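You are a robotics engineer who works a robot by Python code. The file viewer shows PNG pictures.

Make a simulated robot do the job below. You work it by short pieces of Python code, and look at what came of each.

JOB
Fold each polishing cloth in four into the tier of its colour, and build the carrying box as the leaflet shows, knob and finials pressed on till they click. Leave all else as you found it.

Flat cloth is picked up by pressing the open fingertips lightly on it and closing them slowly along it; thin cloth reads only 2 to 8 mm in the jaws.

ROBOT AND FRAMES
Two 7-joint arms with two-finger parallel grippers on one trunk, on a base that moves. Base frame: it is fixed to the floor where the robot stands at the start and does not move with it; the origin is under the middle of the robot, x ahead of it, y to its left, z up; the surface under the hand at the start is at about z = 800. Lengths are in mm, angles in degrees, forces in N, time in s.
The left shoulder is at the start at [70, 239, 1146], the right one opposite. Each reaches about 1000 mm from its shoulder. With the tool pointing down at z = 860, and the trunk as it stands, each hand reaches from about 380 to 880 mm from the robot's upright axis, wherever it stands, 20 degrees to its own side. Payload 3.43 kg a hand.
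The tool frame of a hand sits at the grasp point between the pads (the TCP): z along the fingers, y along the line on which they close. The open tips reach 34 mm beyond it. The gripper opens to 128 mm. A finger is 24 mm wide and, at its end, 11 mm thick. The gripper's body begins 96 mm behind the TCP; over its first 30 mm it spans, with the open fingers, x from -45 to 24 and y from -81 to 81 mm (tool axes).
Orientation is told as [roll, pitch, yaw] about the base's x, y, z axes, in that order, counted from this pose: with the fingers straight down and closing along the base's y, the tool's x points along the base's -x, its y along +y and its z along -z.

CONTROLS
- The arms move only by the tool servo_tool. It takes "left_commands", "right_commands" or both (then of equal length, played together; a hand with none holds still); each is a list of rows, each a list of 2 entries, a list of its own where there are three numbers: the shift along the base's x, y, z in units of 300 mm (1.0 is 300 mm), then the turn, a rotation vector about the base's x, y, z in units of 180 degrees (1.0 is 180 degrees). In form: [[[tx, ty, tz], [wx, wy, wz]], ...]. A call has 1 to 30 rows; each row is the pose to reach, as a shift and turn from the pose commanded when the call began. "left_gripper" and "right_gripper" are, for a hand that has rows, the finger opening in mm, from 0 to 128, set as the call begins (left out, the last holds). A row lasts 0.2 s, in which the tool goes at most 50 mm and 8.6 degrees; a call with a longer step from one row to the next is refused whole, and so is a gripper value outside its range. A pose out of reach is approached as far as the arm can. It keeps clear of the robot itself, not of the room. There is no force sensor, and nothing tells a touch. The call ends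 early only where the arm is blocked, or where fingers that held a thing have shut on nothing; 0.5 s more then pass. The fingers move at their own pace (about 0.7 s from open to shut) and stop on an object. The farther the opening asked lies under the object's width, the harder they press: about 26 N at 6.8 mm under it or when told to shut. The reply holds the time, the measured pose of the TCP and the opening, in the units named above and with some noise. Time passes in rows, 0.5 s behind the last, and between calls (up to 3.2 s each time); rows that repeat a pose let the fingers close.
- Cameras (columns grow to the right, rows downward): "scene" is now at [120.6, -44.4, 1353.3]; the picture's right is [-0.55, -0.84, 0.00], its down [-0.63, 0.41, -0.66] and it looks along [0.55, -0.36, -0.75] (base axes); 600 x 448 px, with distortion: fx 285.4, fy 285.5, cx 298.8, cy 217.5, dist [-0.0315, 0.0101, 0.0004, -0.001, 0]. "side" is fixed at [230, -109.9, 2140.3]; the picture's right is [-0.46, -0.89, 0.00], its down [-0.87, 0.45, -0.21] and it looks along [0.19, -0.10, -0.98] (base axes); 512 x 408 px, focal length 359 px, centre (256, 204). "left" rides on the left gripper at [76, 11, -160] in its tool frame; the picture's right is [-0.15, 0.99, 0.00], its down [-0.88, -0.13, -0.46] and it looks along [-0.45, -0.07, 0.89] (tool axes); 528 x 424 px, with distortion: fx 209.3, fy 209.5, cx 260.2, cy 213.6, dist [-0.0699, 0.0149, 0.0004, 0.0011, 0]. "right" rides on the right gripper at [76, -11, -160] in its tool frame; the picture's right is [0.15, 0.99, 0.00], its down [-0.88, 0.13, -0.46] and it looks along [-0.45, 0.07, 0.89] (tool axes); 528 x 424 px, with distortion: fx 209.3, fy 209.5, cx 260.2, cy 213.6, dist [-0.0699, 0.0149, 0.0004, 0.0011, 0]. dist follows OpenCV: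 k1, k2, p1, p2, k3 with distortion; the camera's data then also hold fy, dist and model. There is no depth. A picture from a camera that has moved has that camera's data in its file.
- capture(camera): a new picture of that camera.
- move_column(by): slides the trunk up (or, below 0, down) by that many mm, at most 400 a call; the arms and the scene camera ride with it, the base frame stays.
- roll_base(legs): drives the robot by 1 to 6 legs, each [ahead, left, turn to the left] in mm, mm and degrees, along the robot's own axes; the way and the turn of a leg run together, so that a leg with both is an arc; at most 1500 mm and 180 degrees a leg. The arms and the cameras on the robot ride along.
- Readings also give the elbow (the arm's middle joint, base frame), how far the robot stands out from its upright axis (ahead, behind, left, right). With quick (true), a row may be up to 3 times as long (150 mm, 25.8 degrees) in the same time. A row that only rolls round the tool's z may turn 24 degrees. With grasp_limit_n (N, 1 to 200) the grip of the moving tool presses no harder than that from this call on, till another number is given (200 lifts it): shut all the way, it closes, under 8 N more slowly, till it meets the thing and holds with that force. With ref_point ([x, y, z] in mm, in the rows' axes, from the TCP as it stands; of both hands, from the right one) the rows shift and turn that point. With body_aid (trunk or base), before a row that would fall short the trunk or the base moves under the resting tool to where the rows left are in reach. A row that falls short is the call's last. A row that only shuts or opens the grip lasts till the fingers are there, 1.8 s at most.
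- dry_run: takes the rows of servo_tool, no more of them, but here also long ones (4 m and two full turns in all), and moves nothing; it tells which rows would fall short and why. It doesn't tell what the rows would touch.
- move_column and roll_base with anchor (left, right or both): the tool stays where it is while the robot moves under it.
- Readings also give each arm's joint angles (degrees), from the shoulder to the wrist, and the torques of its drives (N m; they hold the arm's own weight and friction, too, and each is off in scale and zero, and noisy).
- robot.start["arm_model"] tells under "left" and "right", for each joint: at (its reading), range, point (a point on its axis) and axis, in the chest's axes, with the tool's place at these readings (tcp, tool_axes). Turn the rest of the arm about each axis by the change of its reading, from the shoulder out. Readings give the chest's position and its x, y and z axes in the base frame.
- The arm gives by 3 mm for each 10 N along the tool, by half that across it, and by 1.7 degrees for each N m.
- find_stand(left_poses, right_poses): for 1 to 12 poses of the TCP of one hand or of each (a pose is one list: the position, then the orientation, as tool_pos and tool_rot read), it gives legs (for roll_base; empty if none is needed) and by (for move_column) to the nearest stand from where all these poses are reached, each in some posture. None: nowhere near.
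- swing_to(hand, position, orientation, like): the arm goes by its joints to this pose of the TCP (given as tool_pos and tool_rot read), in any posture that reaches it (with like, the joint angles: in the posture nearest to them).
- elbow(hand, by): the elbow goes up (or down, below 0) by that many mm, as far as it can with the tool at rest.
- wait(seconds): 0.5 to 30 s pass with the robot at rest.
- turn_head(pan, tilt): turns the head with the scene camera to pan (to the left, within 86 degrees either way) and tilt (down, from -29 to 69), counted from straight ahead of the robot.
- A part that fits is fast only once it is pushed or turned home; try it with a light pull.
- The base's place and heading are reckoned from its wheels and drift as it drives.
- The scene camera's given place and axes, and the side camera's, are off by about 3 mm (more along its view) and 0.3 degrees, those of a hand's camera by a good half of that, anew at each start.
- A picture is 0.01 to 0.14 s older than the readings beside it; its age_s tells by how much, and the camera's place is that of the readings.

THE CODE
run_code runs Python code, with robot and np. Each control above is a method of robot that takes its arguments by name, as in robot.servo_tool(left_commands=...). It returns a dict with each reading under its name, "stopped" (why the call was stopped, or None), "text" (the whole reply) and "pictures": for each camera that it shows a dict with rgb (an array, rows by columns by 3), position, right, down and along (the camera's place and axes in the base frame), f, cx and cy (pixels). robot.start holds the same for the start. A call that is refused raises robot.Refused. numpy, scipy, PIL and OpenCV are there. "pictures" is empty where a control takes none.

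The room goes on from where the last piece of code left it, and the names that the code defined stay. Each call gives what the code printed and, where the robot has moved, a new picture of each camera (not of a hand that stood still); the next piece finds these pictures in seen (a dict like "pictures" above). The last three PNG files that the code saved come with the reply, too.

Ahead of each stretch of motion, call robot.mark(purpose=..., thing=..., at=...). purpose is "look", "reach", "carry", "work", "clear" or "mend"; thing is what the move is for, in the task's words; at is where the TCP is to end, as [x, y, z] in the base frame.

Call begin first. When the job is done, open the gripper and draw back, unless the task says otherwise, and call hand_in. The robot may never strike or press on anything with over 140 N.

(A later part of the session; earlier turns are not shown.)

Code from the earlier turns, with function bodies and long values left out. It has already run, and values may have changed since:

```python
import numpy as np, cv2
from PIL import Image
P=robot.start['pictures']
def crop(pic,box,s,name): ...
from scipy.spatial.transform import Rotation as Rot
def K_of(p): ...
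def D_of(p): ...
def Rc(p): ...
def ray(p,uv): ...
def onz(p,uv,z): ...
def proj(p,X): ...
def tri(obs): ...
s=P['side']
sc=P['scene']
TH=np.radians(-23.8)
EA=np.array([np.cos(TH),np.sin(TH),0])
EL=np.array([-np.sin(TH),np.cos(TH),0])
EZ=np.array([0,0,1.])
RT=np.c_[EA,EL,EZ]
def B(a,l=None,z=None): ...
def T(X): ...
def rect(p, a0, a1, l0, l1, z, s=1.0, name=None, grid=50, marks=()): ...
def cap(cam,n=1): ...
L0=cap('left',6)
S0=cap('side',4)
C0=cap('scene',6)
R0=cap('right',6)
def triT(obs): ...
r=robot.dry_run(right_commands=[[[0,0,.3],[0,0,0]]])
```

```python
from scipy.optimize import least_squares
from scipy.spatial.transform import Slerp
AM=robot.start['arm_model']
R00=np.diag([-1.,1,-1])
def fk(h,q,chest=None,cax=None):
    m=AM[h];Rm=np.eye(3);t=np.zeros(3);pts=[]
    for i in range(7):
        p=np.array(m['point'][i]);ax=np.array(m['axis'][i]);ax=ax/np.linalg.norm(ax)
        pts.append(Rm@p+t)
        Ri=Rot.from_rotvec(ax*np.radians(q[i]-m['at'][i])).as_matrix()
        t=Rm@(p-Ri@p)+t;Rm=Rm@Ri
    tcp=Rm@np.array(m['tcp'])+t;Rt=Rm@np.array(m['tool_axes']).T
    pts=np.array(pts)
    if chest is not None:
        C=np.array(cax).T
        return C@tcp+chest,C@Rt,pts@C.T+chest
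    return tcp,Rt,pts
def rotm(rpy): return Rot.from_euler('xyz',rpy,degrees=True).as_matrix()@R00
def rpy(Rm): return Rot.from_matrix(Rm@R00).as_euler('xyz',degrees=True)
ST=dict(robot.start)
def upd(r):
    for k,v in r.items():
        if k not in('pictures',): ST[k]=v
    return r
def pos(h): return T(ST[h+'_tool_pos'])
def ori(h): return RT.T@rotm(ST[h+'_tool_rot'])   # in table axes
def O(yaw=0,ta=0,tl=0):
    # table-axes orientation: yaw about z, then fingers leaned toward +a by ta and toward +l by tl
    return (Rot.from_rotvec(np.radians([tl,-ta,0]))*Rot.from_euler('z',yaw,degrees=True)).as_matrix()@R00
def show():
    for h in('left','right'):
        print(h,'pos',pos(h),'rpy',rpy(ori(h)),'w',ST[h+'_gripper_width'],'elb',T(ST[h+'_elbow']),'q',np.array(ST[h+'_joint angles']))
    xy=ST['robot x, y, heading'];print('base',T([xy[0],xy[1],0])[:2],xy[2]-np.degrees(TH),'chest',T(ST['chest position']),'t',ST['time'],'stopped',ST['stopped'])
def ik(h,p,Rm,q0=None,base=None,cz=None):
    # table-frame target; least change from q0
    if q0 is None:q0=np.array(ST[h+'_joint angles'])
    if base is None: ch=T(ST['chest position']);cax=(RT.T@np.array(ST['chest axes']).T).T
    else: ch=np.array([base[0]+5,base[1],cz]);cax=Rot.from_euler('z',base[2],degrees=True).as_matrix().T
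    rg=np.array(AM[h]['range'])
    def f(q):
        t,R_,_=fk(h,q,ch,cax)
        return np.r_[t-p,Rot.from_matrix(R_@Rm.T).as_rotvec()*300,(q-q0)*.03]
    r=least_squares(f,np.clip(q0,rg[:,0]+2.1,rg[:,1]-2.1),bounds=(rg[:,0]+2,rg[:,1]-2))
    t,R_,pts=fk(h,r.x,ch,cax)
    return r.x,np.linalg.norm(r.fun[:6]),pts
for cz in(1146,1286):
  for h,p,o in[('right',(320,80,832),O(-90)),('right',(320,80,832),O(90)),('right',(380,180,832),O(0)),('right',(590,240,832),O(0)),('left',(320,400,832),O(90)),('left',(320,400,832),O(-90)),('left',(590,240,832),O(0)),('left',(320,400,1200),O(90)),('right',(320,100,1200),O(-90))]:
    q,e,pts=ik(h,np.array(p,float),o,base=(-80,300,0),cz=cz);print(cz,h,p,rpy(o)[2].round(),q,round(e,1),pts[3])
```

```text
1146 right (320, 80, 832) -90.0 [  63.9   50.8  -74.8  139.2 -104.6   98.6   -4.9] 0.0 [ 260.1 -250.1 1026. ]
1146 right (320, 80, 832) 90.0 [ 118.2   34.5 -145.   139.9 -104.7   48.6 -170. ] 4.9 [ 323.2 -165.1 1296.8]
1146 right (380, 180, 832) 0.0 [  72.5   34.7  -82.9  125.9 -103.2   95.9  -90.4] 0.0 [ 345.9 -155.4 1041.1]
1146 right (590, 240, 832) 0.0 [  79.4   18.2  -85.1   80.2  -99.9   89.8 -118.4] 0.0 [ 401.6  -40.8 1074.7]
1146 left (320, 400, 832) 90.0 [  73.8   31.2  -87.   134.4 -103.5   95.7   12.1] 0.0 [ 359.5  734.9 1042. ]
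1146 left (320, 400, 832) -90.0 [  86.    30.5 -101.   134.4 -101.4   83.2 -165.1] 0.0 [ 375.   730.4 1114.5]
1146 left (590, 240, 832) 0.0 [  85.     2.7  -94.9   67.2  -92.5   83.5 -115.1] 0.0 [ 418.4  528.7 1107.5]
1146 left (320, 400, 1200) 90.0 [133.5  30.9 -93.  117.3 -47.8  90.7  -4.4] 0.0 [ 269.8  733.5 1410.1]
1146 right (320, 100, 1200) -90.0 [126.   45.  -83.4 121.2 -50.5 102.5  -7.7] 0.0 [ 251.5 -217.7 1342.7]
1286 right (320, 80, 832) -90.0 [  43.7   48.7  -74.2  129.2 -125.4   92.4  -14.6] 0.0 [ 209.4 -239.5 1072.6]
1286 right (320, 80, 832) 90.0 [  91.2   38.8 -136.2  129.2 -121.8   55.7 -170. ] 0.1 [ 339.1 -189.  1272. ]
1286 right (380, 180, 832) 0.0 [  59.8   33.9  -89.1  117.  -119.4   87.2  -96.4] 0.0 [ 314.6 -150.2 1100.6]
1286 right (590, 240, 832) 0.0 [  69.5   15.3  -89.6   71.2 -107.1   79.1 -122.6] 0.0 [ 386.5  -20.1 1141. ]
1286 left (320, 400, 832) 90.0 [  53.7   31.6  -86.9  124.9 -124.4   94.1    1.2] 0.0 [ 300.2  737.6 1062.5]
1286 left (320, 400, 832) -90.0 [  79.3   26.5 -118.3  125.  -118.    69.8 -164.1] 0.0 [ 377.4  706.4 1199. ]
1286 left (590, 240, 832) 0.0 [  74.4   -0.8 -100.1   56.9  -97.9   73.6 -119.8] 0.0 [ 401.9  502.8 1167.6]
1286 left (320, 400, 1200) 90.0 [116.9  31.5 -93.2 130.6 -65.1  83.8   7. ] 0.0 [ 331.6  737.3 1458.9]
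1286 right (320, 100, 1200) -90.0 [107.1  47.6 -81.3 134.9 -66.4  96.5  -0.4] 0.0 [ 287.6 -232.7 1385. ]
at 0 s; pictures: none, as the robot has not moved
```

```python
def drive(a,l,hd=0,**kw):
    xy=ST['robot x, y, heading'];h0=np.radians(xy[2]);h1=TH+np.radians(hd)
    d=B(a,l,0)[:2]-np.array(xy[:2]);c,s_=np.cos(h0),np.sin(h0)
    d=np.array([c*d[0]+s_*d[1],-s_*d[0]+c*d[1]]);th=h1-h0
    if abs(th)>1e-4:
        V=np.array([[np.sin(th),-(1-np.cos(th))],[1-np.cos(th),np.sin(th)]])/th;d=np.linalg.solve(V,d)
    r=upd(robot.roll_base(legs=[[float(d[0]),float(d[1]),float(np.degrees(th))]],**kw));return r
def mark(purpose,thing,at): robot.mark(purpose=purpose,thing=thing,at=[round(float(x),1) for x in B(np.array(at,float))])
mark('reach','yellow polishing cloth',(380,185,835))
r=upd(robot.move_column(by=140));print(r['text'])
r=drive(-70,350);print(r['text'])
r=upd(robot.turn_head(pan=0,tilt=52));show()
```

```text
time: 2.4
left_tool_pos: [521.2, 37.7, 1165.2]
left_tool_rot: [0.1, 0.2, 0.1]
left_gripper_width: 128.0
left_joint angles: [99.8, 22.2, -83.5, 108.9, -78.0, 96.6, -92.1]
left_joint torques: [28.23, -0.35, 9.98, -1.18, 0.15, 0.05, -0.13]
left_elbow: [472.0, 371.0, 1358.0]
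right_tool_pos: [409.9, -324.5, 1127.4]
right_tool_rot: [0.1, 0.2, 0.0]
right_gripper_width: 128.0
right_joint angles: [87.7, 66.9, -70.9, 136.4, -78.2, 102.2, -109.4]
right_joint torques: [12.62, 0.09, 8.34, -1.61, 0.02, -0.03, 0.14]
right_elbow: [267.0, -621.0, 1288.0]
trunk travel left (down, up): [-766.0, 174.0]
robot x, y, heading: [-1.6, -4.8, -0.1]
stands out: [580.0, 300.0, 440.0, 700.0]
chest position: [5.1, -1.7, 1284.7]
chest axes: [[1.0, 0.0, -0.004], [0.0, 1.0, 0.0013], [0.004, -0.0013, 1.0]]
head pan, tilt: [-33.1, 48.7]
time: 5.2
left_tool_pos: [568.6, 175.5, 1165.9]
left_tool_rot: [0.0, 0.2, -23.8]
left_gripper_width: 128.0
left_joint angles: [99.9, 22.3, -83.5, 108.9, -78.0, 96.6, -92.1]
left_joint torques: [27.59, -1.35, 9.69, -1.49, 0.09, -0.06, -0.1]
left_elbow: [659.0, 500.0, 1359.0]
right_tool_pos: [320.2, -111.4, 1129.0]
right_tool_rot: [0.0, 0.2, -23.8]
right_gripper_width: 128.0
right_joint angles: [87.8, 66.9, -70.8, 136.4, -78.0, 102.4, -109.4]
right_joint torques: [12.05, 0.83, 7.35, -2.75, -0.17, -0.09, -0.01]
right_elbow: [69.0, -325.0, 1288.0]
trunk travel left (down, up): [-765.0, 175.0]
robot x, y, heading: [76.7, 351.5, -24.0]
stands out: [580.0, 300.0, 440.0, 700.0]
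chest position: [80.7, 348.2, 1284.8]
chest axes: [[0.9144, -0.4047, -0.0038], [0.4047, 0.9144, 0.0005], [0.0033, -0.002, 1.0]]
head pan, tilt: [-33.1, 48.7]
left pos [ 449.4  388.8 1166. ] rpy [0.1 0.2 0. ] w 128.0 elb [ 401.6  722.5 1359. ] q [ 99.9  22.2 -83.5 108.9 -78.   96.6 -92. ]
right pos [ 337.8   26.3 1128.7] rpy [ 0.1  0.2 -0.1] w 128.0 elb [ 193.4 -269.9 1288. ] q [  87.8   67.   -70.8  136.4  -78.1  102.3 -109.5]
base [-71.6 352.5] -0.1999999999999993 chest [ -66.7  350.2 1284.8] t 6.6 stopped None
at 7 s; pictures: scene, right, left, side
```

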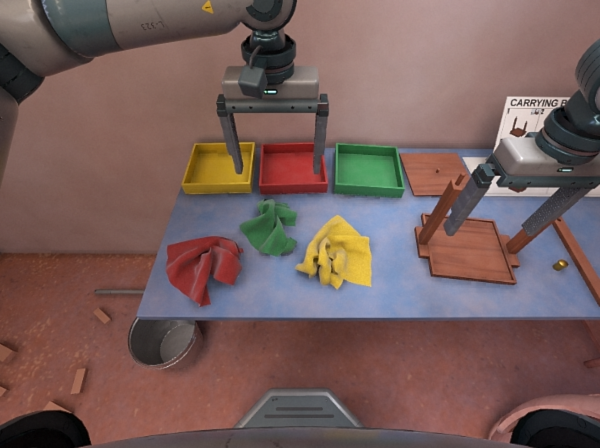

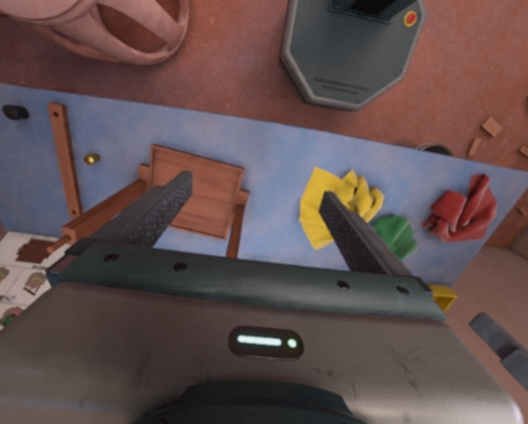

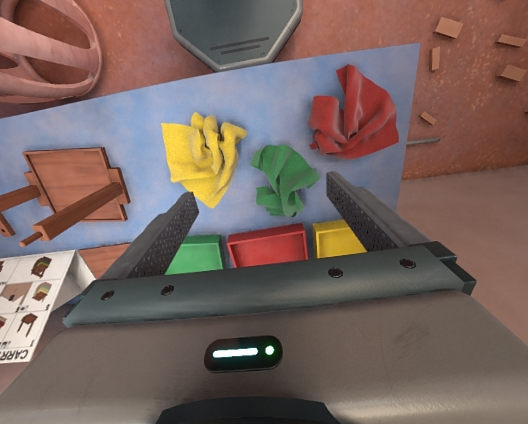

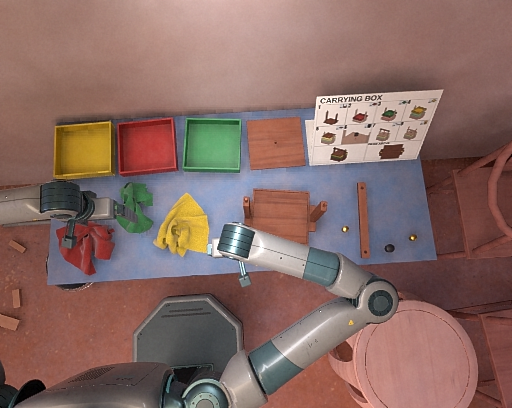

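```python
CMD={}
def sync(hs=('left','right')):
    for h in hs: CMD[h]=(pos(h).copy(),ori(h).copy())
sync()
def _dense(h,wps,rad):
    p0,R0_=CMD[h];Ps=[p0];Rs=[R0_]
    for w in wps:
        if isinstance(w,tuple) and len(w)==2: p,Rm=w
        else: p,Rm=w,None
        Ps.append(np.array(p,float) if p is not None else Ps[-1]);Rs.append(Rm if Rm is not None else Rs[-1])
    n=len(Ps)-1;N=60
    u=np.linspace(0,n,n*N+1);Ps=np.array(Ps)
    Pd=np.stack([np.interp(u,np.arange(n+1),Ps[:,k]) for k in range(3)],1)
    if rad>0:
        for i in range(1,n):
            d0=np.linalg.norm(Ps[i]-Ps[i-1]);d1=np.linalg.norm(Ps[i+1]-Ps[i])
            if d0<1 or d1<1: continue
            rr=min(rad,.45*d0,.45*d1);k0=int(N*rr/d0);k1=int(N*rr/d1)
            if k0<1 or k1<1: continue
            A_=Pd[i*N-k0].copy();C_=Pd[i*N+k1].copy()
            t=np.r_[np.linspace(0,.5,k0+1),np.linspace(.5,1,k1+1)[1:]][:,None]
            Pd[i*N-k0:i*N+k1+1]=(1-t)**2*A_+2*t*(1-t)*Ps[i]+t*t*C_
    Rd=Slerp(np.arange(n+1),Rot.from_matrix(np.array(Rs)))(u)
    return Pd,Rd
def plan(left=None,right=None,step=40,deg=7.5,rad=40,ease=True):
    hs={h:w for h,w in(('left',left),('right',right)) if w is not None}
    Dn={h:_dense(h,w,rad) for h,w in hs.items()}
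    M=max(len(v[0]) for v in Dn.values());cost=np.zeros(M-1)
    assert all(len(v[0])==M for v in Dn.values())
    for h,(Pd,Rd) in Dn.items():
        cost=np.maximum(cost,np.maximum(np.linalg.norm(np.diff(Pd,axis=0),axis=1)/step,np.degrees((Rd[1:]*Rd[:-1].inv()).magnitude())/deg))
    S=np.r_[0,np.cumsum(cost+1e-9)];tot=S[-1]
    if ease and tot>1.5:
        n=int(np.ceil(tot+1));w=np.ones(n);w[0]=.55;w[-1]=.45;ss=np.cumsum(w)/w.sum()*tot
    else:
        n=max(1,int(np.ceil(tot)));ss=np.arange(1,n+1)/n*tot
    idx=np.interp(ss,S,np.arange(M));out={}
    for h,(Pd,Rd) in Dn.items():
        Pp=np.stack([np.interp(idx,np.arange(M),Pd[:,k]) for k in range(3)],1)
        Rr=Slerp(np.arange(M),Rd)(np.clip(idx,0,M-1)).as_matrix()
        out[h]=list(zip(Pp,Rr))
    return out
def rows_of(h,poses):
    p0,R0_=CMD[h]
    return [[(B(p-p0)/300).tolist(),(B(Rot.from_matrix(Rm@R0_.T).as_rotvec())/np.pi).tolist()] for p,Rm in poses]
def play(pl,lg=None,rg=None,hold=0,**kw):
    pl={h:list(v)+[v[-1]]*hold for h,v in pl.items()}
    n=len(next(iter(pl.values())));nch=int(np.ceil(n/30));sz=int(np.ceil(n/nch))
    for i in range(0,n,sz):
        a={h+'_commands':rows_of(h,v[i:i+sz]) for h,v in pl.items()}
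        if i==0:
            if lg is not None:a['left_gripper']=lg
            if rg is not None:a['right_gripper']=rg
        r=upd(robot.servo_tool(**a,**kw))
        for h,v in pl.items(): CMD[h]=v[i:i+sz][-1]
        if r['stopped']:
            print('STOPPED',r['stopped'],r['text']);sync(tuple(pl));return r
        if 'short' in r['text']: print(r['text'])
    for h in pl:
        e=pos(h)-CMD[h][0];er=np.degrees(Rot.from_matrix(ori(h)@CMD[h][1].T).as_rotvec())
        print(h,'at',pos(h),'err',e,er,'w',ST[h+'_gripper_width'],'elb',T(ST[h+'_elbow']))
    return r
def dry(pl):
    n=len(next(iter(pl.values())));ii=np.unique(np.linspace(0,n-1,min(n,30)).round().astype(int))
    return robot.dry_run(**{h+'_commands':rows_of(h,[v[i] for i in ii]) for h,v in pl.items()})['text']
def go(left=None,right=None,lg=None,rg=None,step=40,deg=7.5,rad=40,hold=0,check=True,ease=True,**kw):
    pl=plan(left,right,step,deg,rad,ease)
    if check:
        t=dry(pl)
        if 'every row is in reach' not in t: raise RuntimeError(t)
    return play(pl,lg,rg,hold,**kw)
def grip(lg=None,rg=None,n=1,**kw):
    pl={h:[CMD[h]]*n for h,g in(('left',lg),('right',rg)) if g is not None}
    return play(pl,lg,rg,**kw)
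L1=cap('left',6);C1=cap('scene',6);S1=cap('side',4);R1=cap('right',4)
rect(L1,270,700,100,770,800,2.,'a.png');rect(C1,270,700,100,770,800,2.,'b.png');rect(S1,270,700,100,770,800,2.,'c.png');
```

```text
at 7 s; pictures: a.png, b.png, c.png
```

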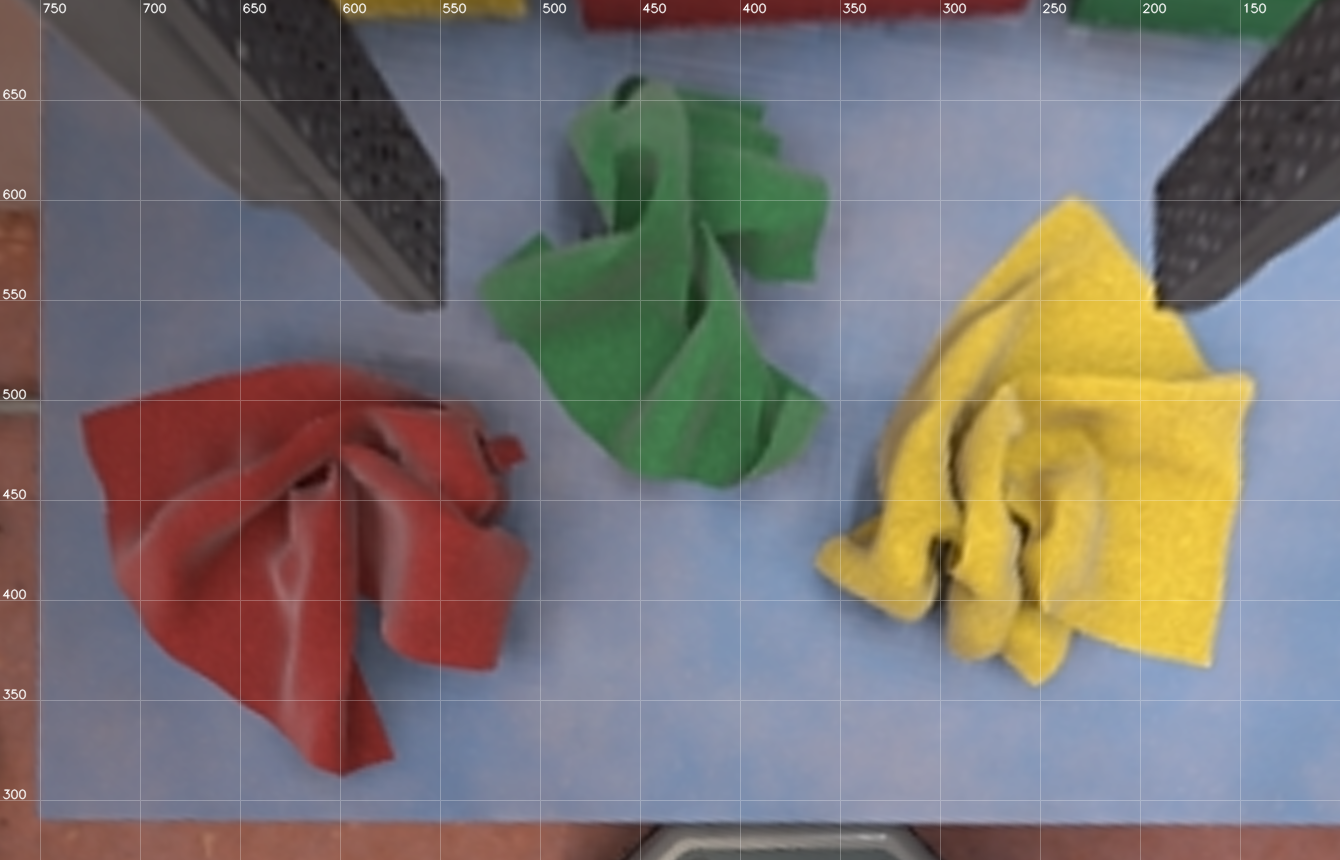

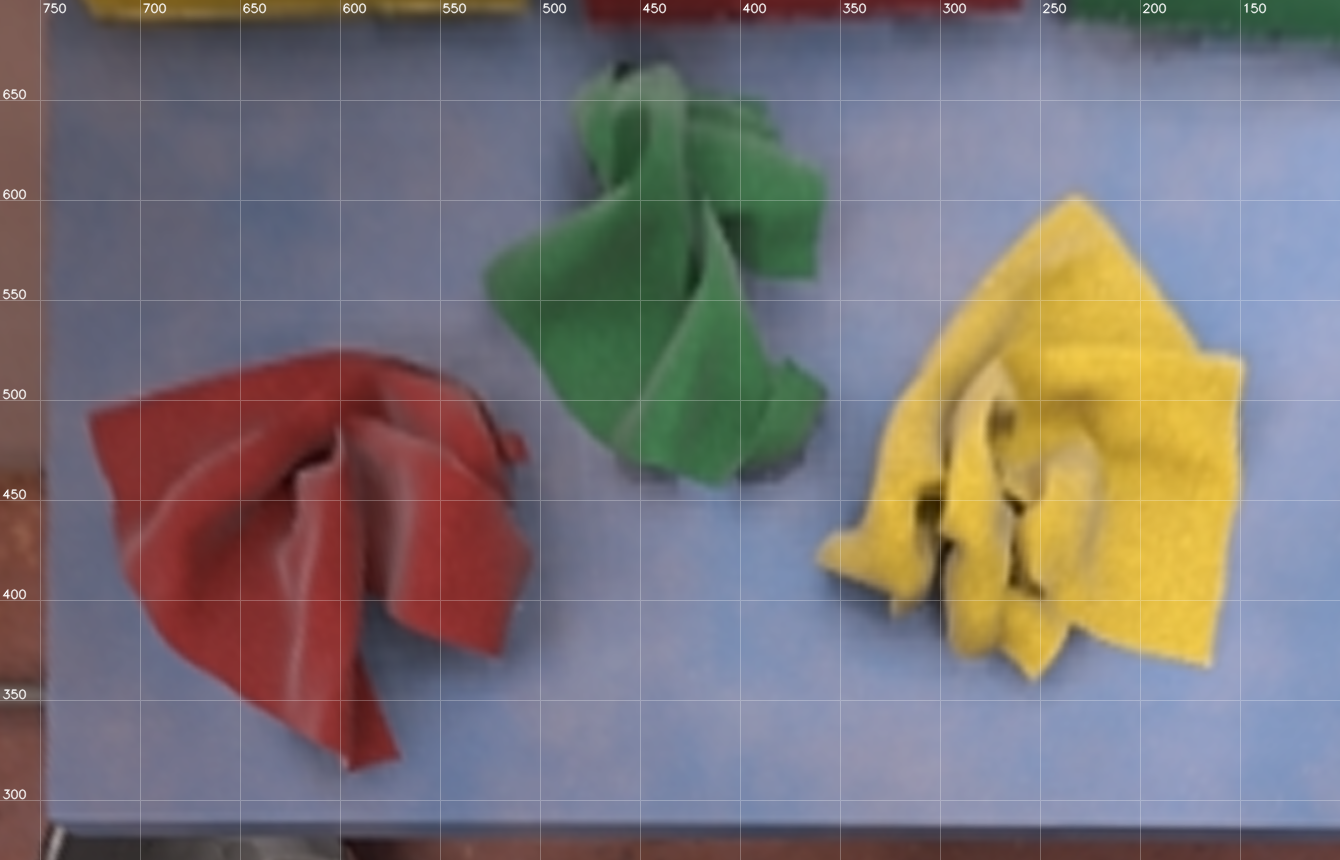

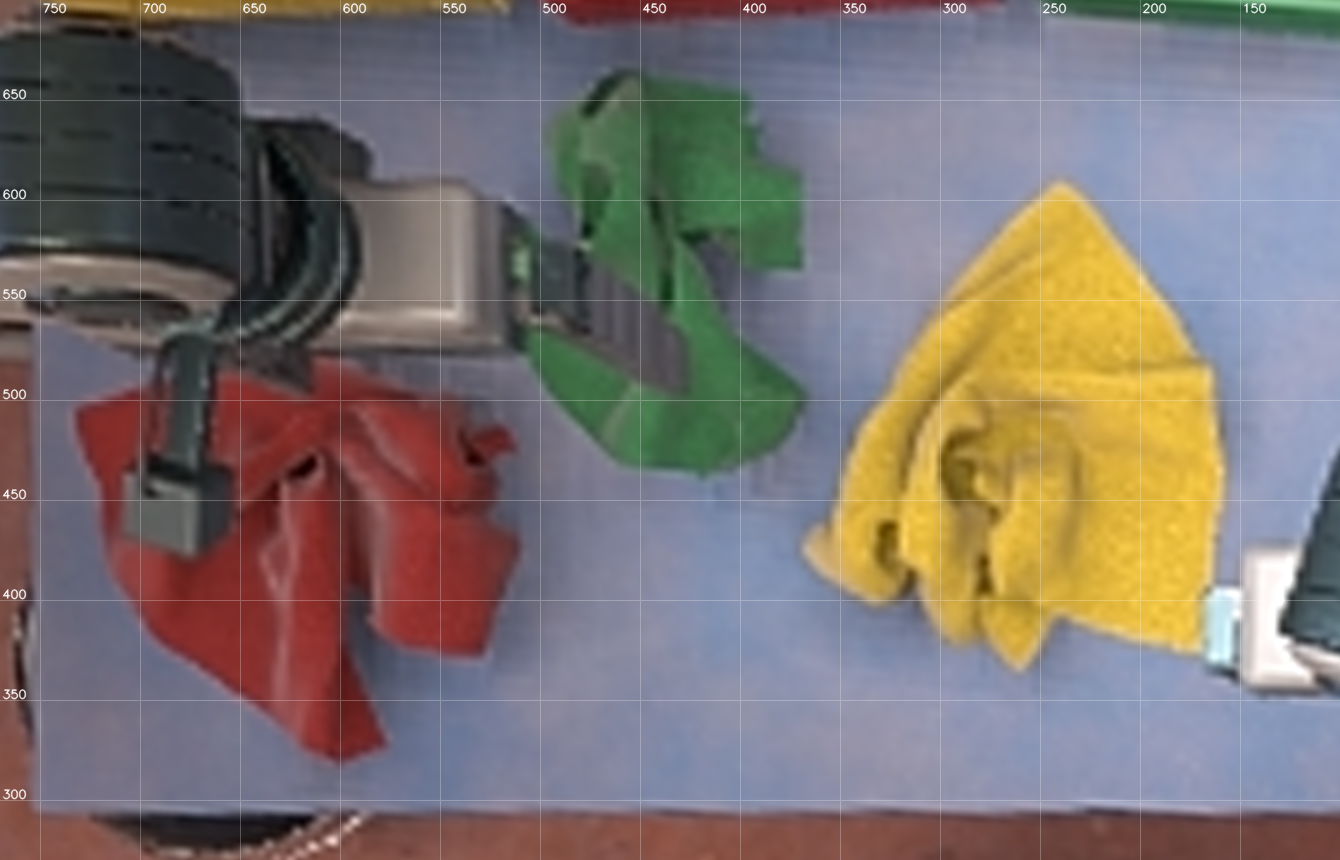

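```python
for base in[(-71,352,0),(-71,352,-25),(-35,300,-15)]:
  print(base)
  for h,p,o in[('right',(350,190,832),O(0)),('right',(350,340,1000),O(0)),('right',(350,190,1170),O(0)),('left',(640,190,832),O(0)),('left',(640,190,1170),O(0)),('left',(590,235,832),O(38)),('left',(360,315,832),O(90,0,-15)),('right',(360,185,832),O(-90,0,15)),('left',(630,315,832),O(90,0,-15)),('right',(630,185,832),O(-90,0,15))]:
    q,e,pts=ik(h,np.array(p,float),o,base=base,cz=1285);print('  ',h,p,q,round(e,1),pts[3])
```

```text
(-71, 352, 0)
   right (350, 190, 832) [  57.2   40.8  -89.1  125.  -121.9   87.4  -95.3] 0.0 [ 291.3 -141.5 1100.5]
   right (350, 340, 1000) [ 76.   18.4 -83.8 124.9 -99.8  98.8 -75. ] 0.0 [ 405.3    9.6 1189.8]
   right (350, 190, 1170) [ 95.5  40.3 -73.8 132.4 -73.1 101.5 -85.6] 0.0 [ 343.9 -139.4 1329.8]
   left (640, 190, 832) [  70.9  -21.   -90.3   21.7 -103.1   74.  -135.6] 18.7 [ 367.   408.7 1159.4]
   left (640, 190, 1170) [ 100.4  -21.   -89.8   24.3  -82.6   97.2 -134.2] 3.3 [ 381.3  409.  1357.2]
   left (590, 235, 832) [ 73.6  -8.4 -99.6  49.3 -97.9  74.3 -81.9] 0.0 [ 400.8  498.7 1163.2]
   left (360, 315, 832) [  50.3   20.2  -81.   114.1 -125.7   84.    -2. ] 0.0 [ 321.7  710.4 1026.2]
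   right (360, 185, 832) [  42.6   47.8  -70.4  123.9 -119.3   78.   -20.6] 0.0 [ 218.7 -183.2 1066.1]
   left (630, 315, 832) [ 70.5   7.2 -91.   57.5 -94.5  65.5 -41.1] 0.0 [ 404.6  614.1 1143.2]
   right (630, 185, 832) [ 64.1  28.6 -78.   69.  -98.6  72.  -53.3] 0.0 [ 355.4  -63.2 1122.5]
(-71, 352, -25)
   right (350, 190, 832) [  63.8   13.7  -94.6  107.  -117.3   87.5 -110. ] 0.0 [ 207.8 -115.4 1097.9]
   right (350, 340, 1000) [ 78.8  -6.5 -88.1 106.6 -99.7  96.  -92.6] 0.0 [ 302.7    6.5 1206.1]
   right (350, 190, 1170) [  95.3   12.4  -76.4  113.7  -79.   101.2 -102. ] 0.0 [ 250.3 -125.1 1334.5]
   left (640, 190, 832) [  74.7   20.3  -97.7   64.3  -97.6   72.5 -108.9] 0.0 [ 505.8  481.9 1173.6]
   left (640, 190, 1170) [  99.3   23.4  -87.8   71.9  -83.6   98.4 -105.9] 0.0 [ 517.5  500.8 1353.2]
   left (590, 235, 832) [  72.5   29.1  -95.6   82.4 -103.7   74.4  -61. ] 0.0 [ 508.   548.2 1165.8]
   left (360, 315, 832) [  40.    45.8  -72.7  131.1 -131.8   81.2   13. ] 0.0 [ 410.4  710.2 1046.1]
   right (360, 185, 832) [  52.2   19.8  -78.1  105.7 -115.9   84.4  -34.8] 0.0 [ 145.3 -136.5 1039. ]
   left (630, 315, 832) [  65.7   44.6  -86.7   86.9 -100.7   61.7  -23.3] 0.0 [ 484.5  667.  1152.6]
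   right (630, 185, 832) [ 70.3 -20.2 -83.4  11.  -91.2  73.  -86.9] 2.6 [ 303.4  113.6 1158.9]
(-35, 300, -15)
   right (350, 190, 832) [  59.7   18.7  -93.8  117.9 -121.5   91.7  -95.3] 0.0 [ 290.9 -142.9 1075.2]
   right (350, 340, 1000) [  77.2   -4.1  -87.6  114.1 -100.2   98.   -77.8] 0.0 [ 389.2    6.6 1194.8]
   right (350, 190, 1170) [ 96.9  16.5 -76.1 124.9 -75.2  98.9 -84.6] 0.0 [ 349.6 -142.8 1345.9]
   left (640, 190, 832) [  74.8   14.6  -99.    68.7  -99.4   73.1 -108.3] 0.0 [ 508.8  484.2 1170.9]
   left (640, 190, 1170) [  99.3   17.3  -87.    76.   -82.6   97.9 -105.6] 0.0 [ 519.4  501.9 1355.7]
   left (590, 235, 832) [  72.2   23.2  -96.4   85.7 -105.6   75.9  -61.6] 0.0 [ 504.9  549.6 1158.5]
   left (360, 315, 832) [  39.8   42.1  -74.9  133.  -132.3   83.7    7.7] 0.0 [ 380.6  712.4 1030.9]
   right (360, 185, 832) [  44.5   25.7  -74.1  118.4 -123.1   88.4  -22. ] 0.0 [ 208.7 -174.1 1008.5]
   left (630, 315, 832) [  65.3   38.5  -86.4   88.7 -102.6   64.5  -25.5] 0.0 [ 471.7  664.1 1139.7]
   right (630, 185, 832) [  65.9    5.5  -81.7   59.  -101.1   73.5  -54.3] 0.0 [ 350.6  -58.1 1116.2]
at 7 s; pictures: none, as the robot has not moved
```

```python
mark('reach','yellow polishing cloth',(385,185,832))
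drive(-35,300,-15);sync();show()
go(left=[((585,232,905),O(38))],right=[((388,183,905),O(-10))],lg=40,rg=40)
show()
L2=cap('left',4);R2=cap('right',4)
rect(L2,450,680,120,380,800,4.,'a.png',grid=20);rect(R2,300,530,80,340,800,4.,'b.png',grid=20);
```

```text
left pos [ 478.7  200.1 1166.1] rpy [  0.    0.2 -15.1] w 128.0 elb [ 518.7  533.7 1359. ] q [ 99.9  22.2 -83.5 108.9 -78.   96.6 -92.1]
right pos [ 276.5 -121.  1129.1] rpy [  0.1   0.2 -15.1] w 128.0 elb [  60.5 -370.1 1288. ] q [  87.8   66.9  -70.8  136.4  -78.   102.4 -109.4]
base [-34.4 296.4] -15.2 chest [ -29.8  296.9 1284.8] t 8.7 stopped None
left at [584.  232.8 906.1] err [-1.   0.8  1.1] [0.2 0.  0.2] w 39.5 elb [ 515.   559.4 1204. ]
right at [387.5 184.5 906. ] err [-0.5  1.5  1. ] [-0.  -0.1 -0.1] w 40.2 elb [ 320.6 -147.1 1132. ]
left pos [584.  232.8 906.1] rpy [ 0.2 -0.1 38.2] w 39.5 elb [ 515.   559.4 1204. ] q [  78.7   25.6  -94.9   93.5 -101.1   81.1  -57.3]
right pos [387.5 184.5 906. ] rpy [ -0.   -0.1 -10.1] w 40.2 elb [ 320.6 -147.1 1132. ] q [  68.4   17.5  -89.7  118.2 -111.5   94.2  -85.2]
base [-34.4 296.5] -15.2 chest [ -28.5  297.9 1285.2] t 12.1 stopped None
at 12 s; pictures: scene, right, left, side, a.png, b.png
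```

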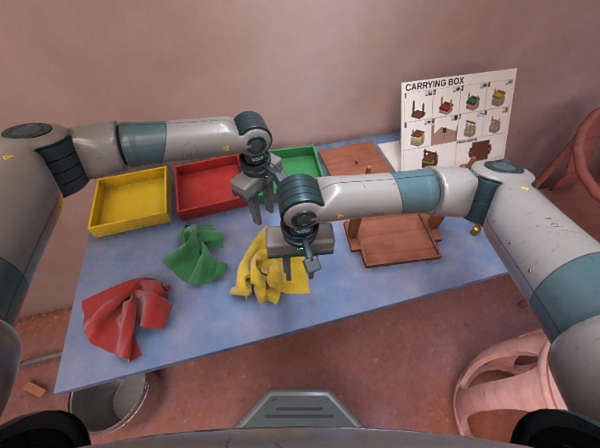

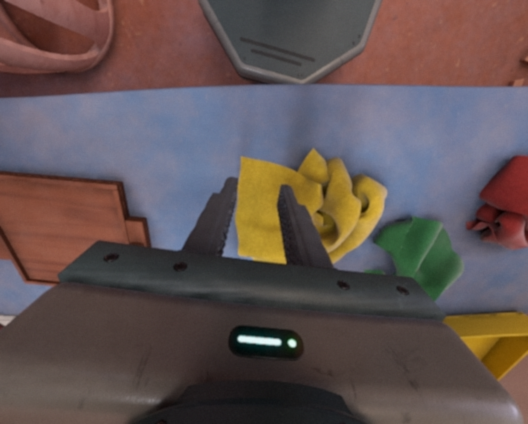

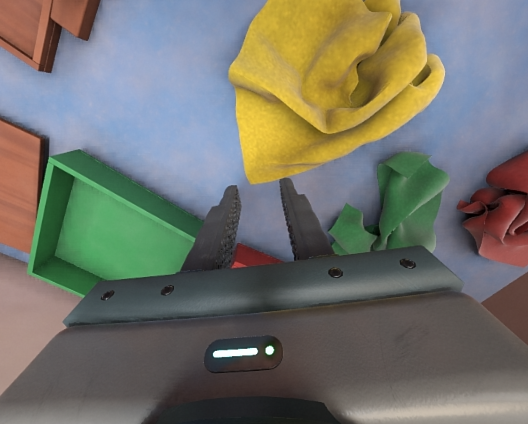

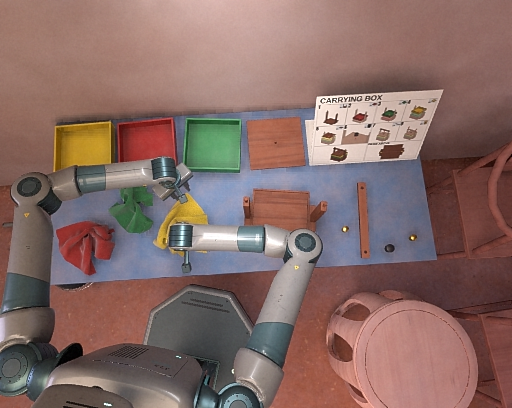

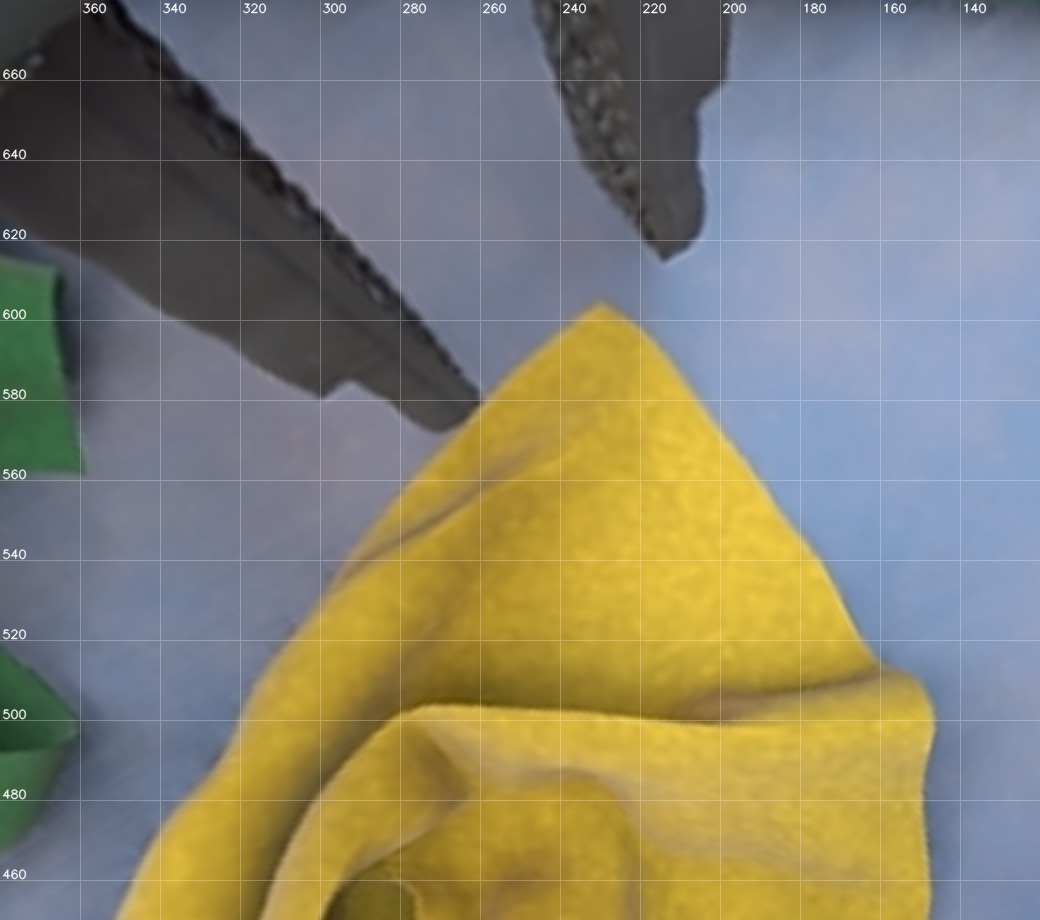

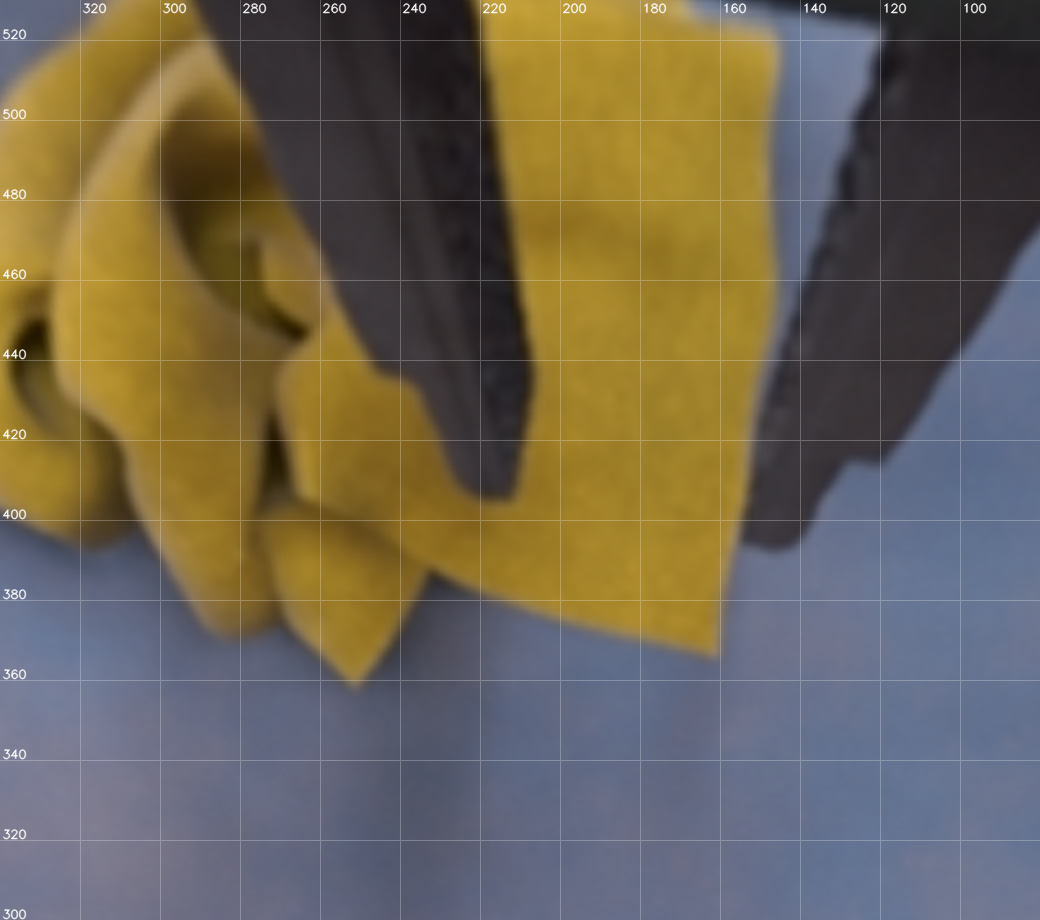

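```python
C2=cap('scene',4)
def px(p,a,l,z): return proj(p,B(a,l,z))
def tz(items):
    return triT([(p,px(p,a,l,z)) for p,a,l,z in items])
rect(L2,440,680,320,560,800,4.,'a.png',grid=20);rect(R2,440,680,320,560,800,4.,'b.png',grid=20);
rect(C2,280,700,100,770,800,2.,'c.png');
```

```text
at 12 s; pictures: a.png, b.png, c.png
```

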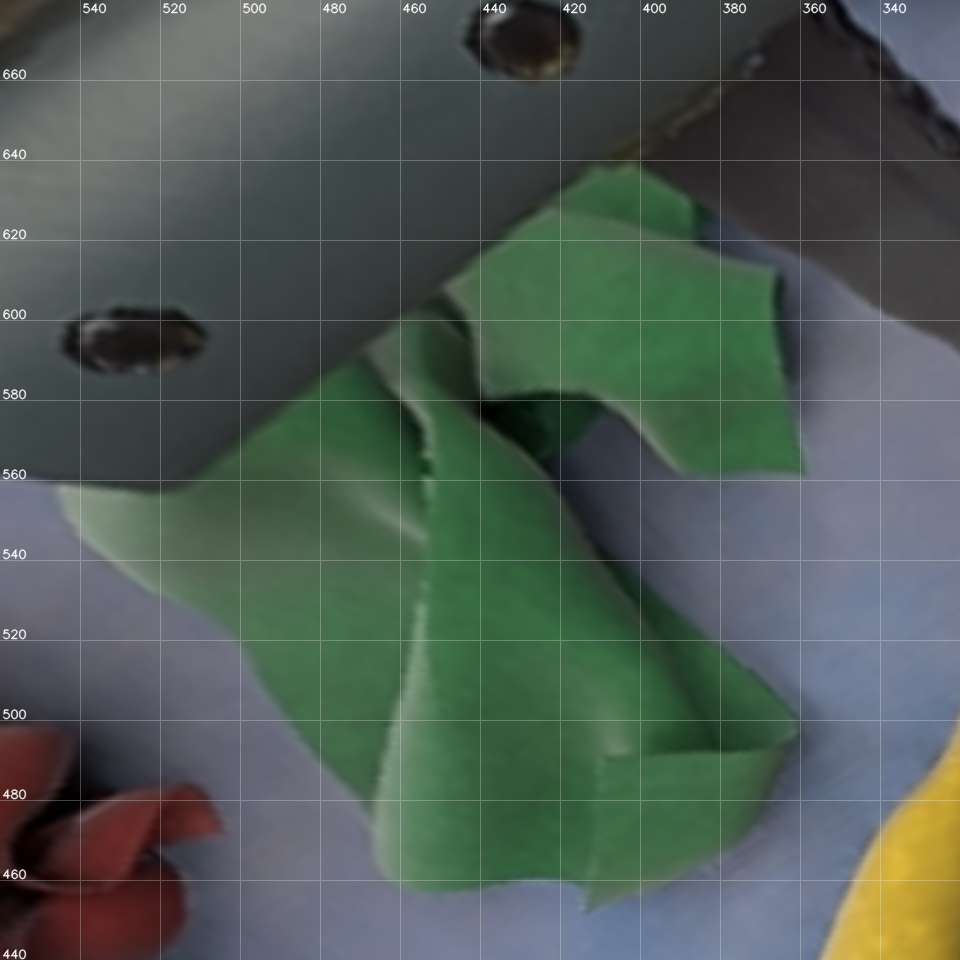

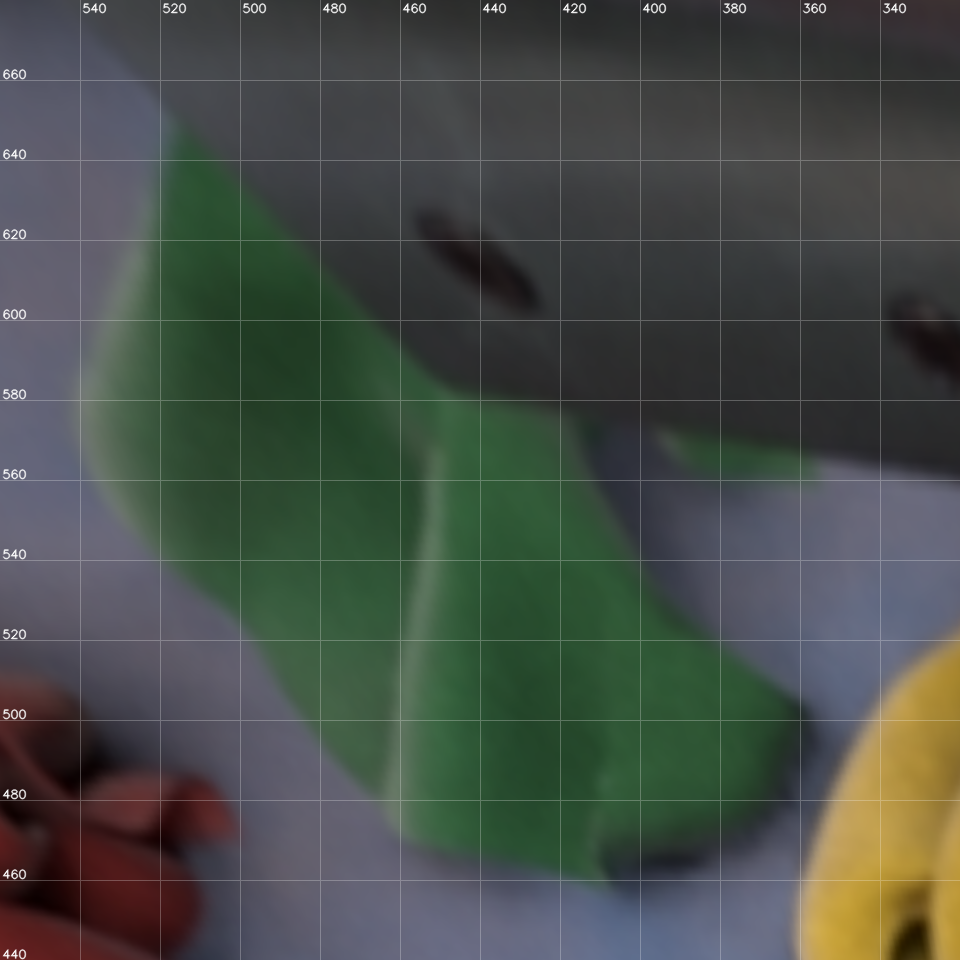

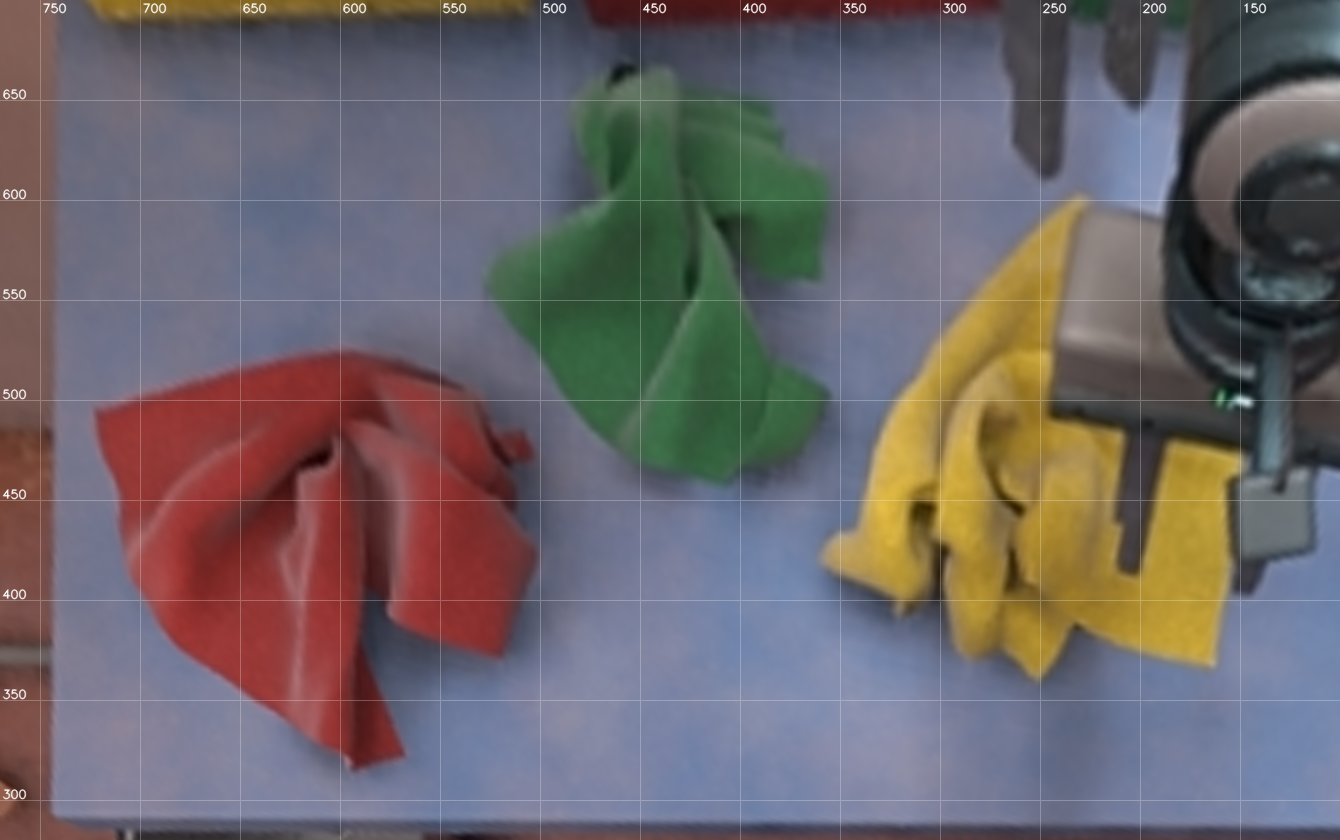

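```python
def tq(): print('tq L',ST['left_joint torques'],'R',ST['right_joint torques'])
tq()
go(left=[((575.4,238.6,850),O(39)),((575.4,238.6,831.5),O(39))],right=[((386.6,182.8,850),O(-7)),((386.6,182.8,831.5),O(-7))],step=25);tq()
def handcrop(h,name,n=3,box=(170,110,370,270),s=5):
    p=cap(h,n);crop(p,box,s,name);return p
handcrop('left','a.png');handcrop('right','b.png');
```

```text
tq L [30.16, 0.46, 10.01, 1.84, 0.15, 0.05, -0.18] R [19.39, -1.56, 8.2, 3.63, 0.0, 0.04, 0.1]
left at [574.5 239.  835. ] err [-0.9  0.4  3.5] [ 0.1 -0.1 -0. ] w 39.5 elb [ 506.   557.6 1167. ]
right at [385.7 183.8 835. ] err [-0.9  1.   3.5] [0.  0.  0.1] w 40.2 elb [ 304.7 -143.2 1097. ]
tq L [25.54, 0.51, 7.97, 1.91, 0.0, -0.18, -0.16] R [16.31, -0.99, 6.81, 3.12, -0.14, -0.31, -0.05]
at 13 s; pictures: scene, right, left, side, a.png, b.png
```

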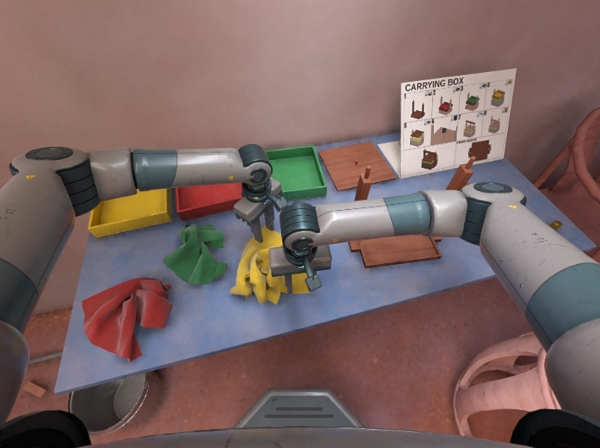

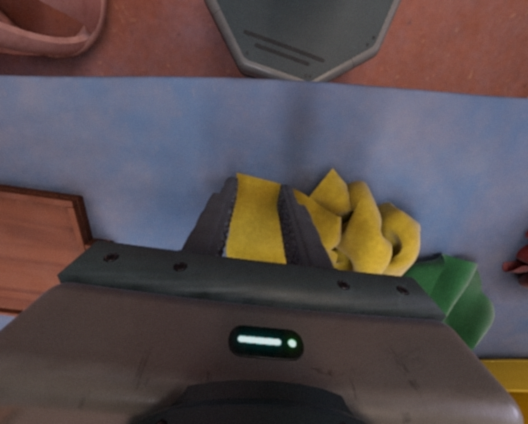

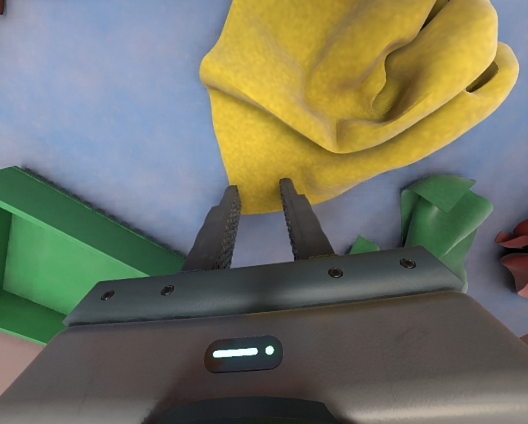

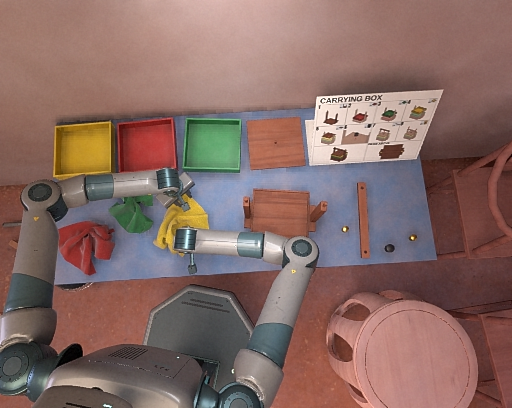

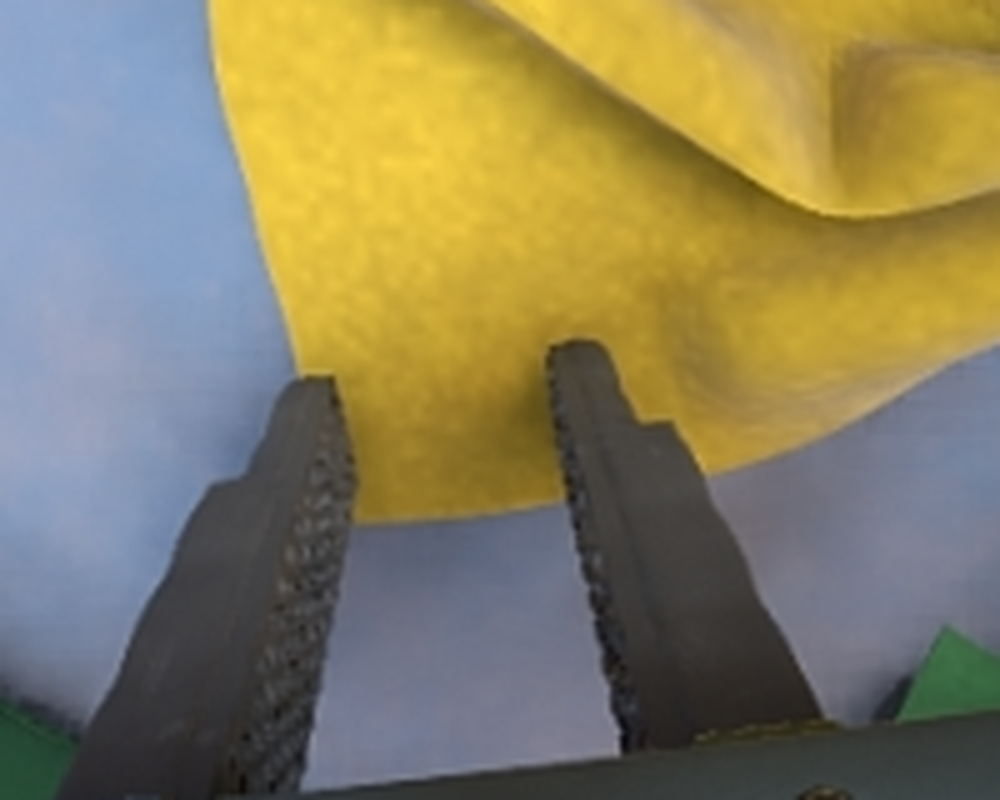

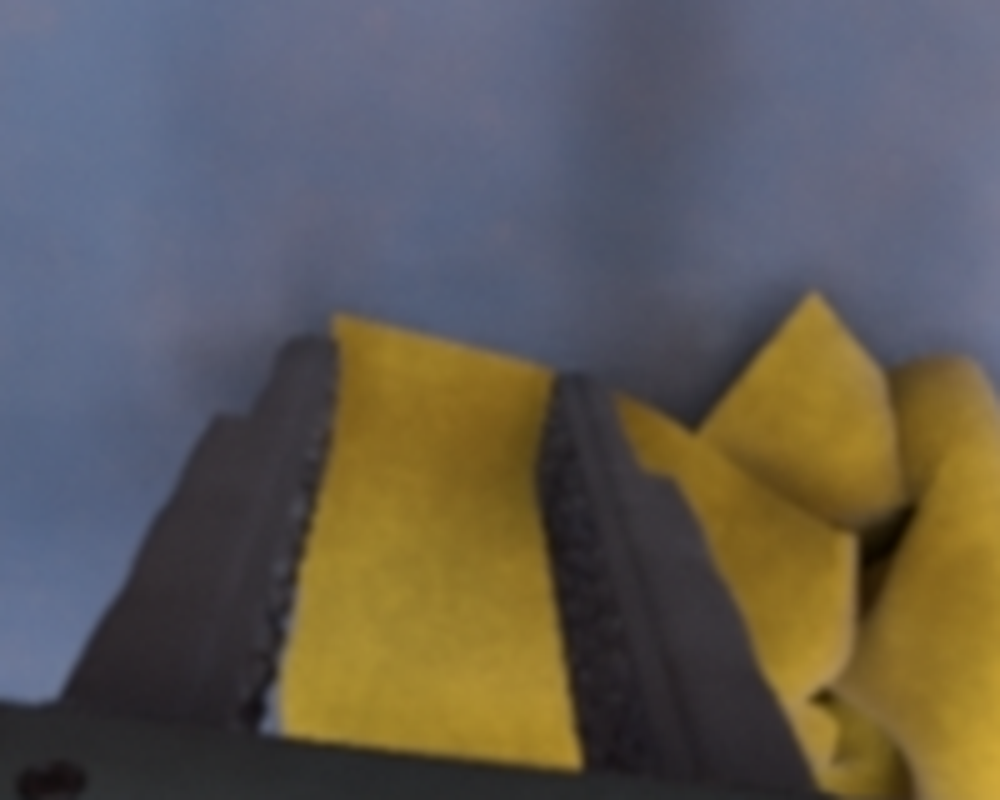

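```python
pl={h:[(CMD[h][0]+[0,0,1.],CMD[h][1])]*5 for h in('left','right')}
play(pl,lg=0,rg=0,grasp_limit_n=20);tq()
handcrop('left','a.png');handcrop('right','b.png');
```

```text
left at [574.3 239.6 835. ] err [-1.1  1.   2.5] [-0.  -0.1 -0. ] w 2.0 elb [ 506.5  559.  1167. ]
right at [386.  184.4 835.1] err [-0.6  1.6  2.6] [ 0.2 -0.2  0.2] w 2.0 elb [ 304.2 -144.4 1097. ]
tq L [25.95, -0.08, 7.58, 1.29, 0.01, -0.12, -0.2] R [16.15, 0.03, 6.72, 3.25, -0.18, 0.0, 0.0]
at 15 s; pictures: scene, right, left, side, a.png, b.png
```

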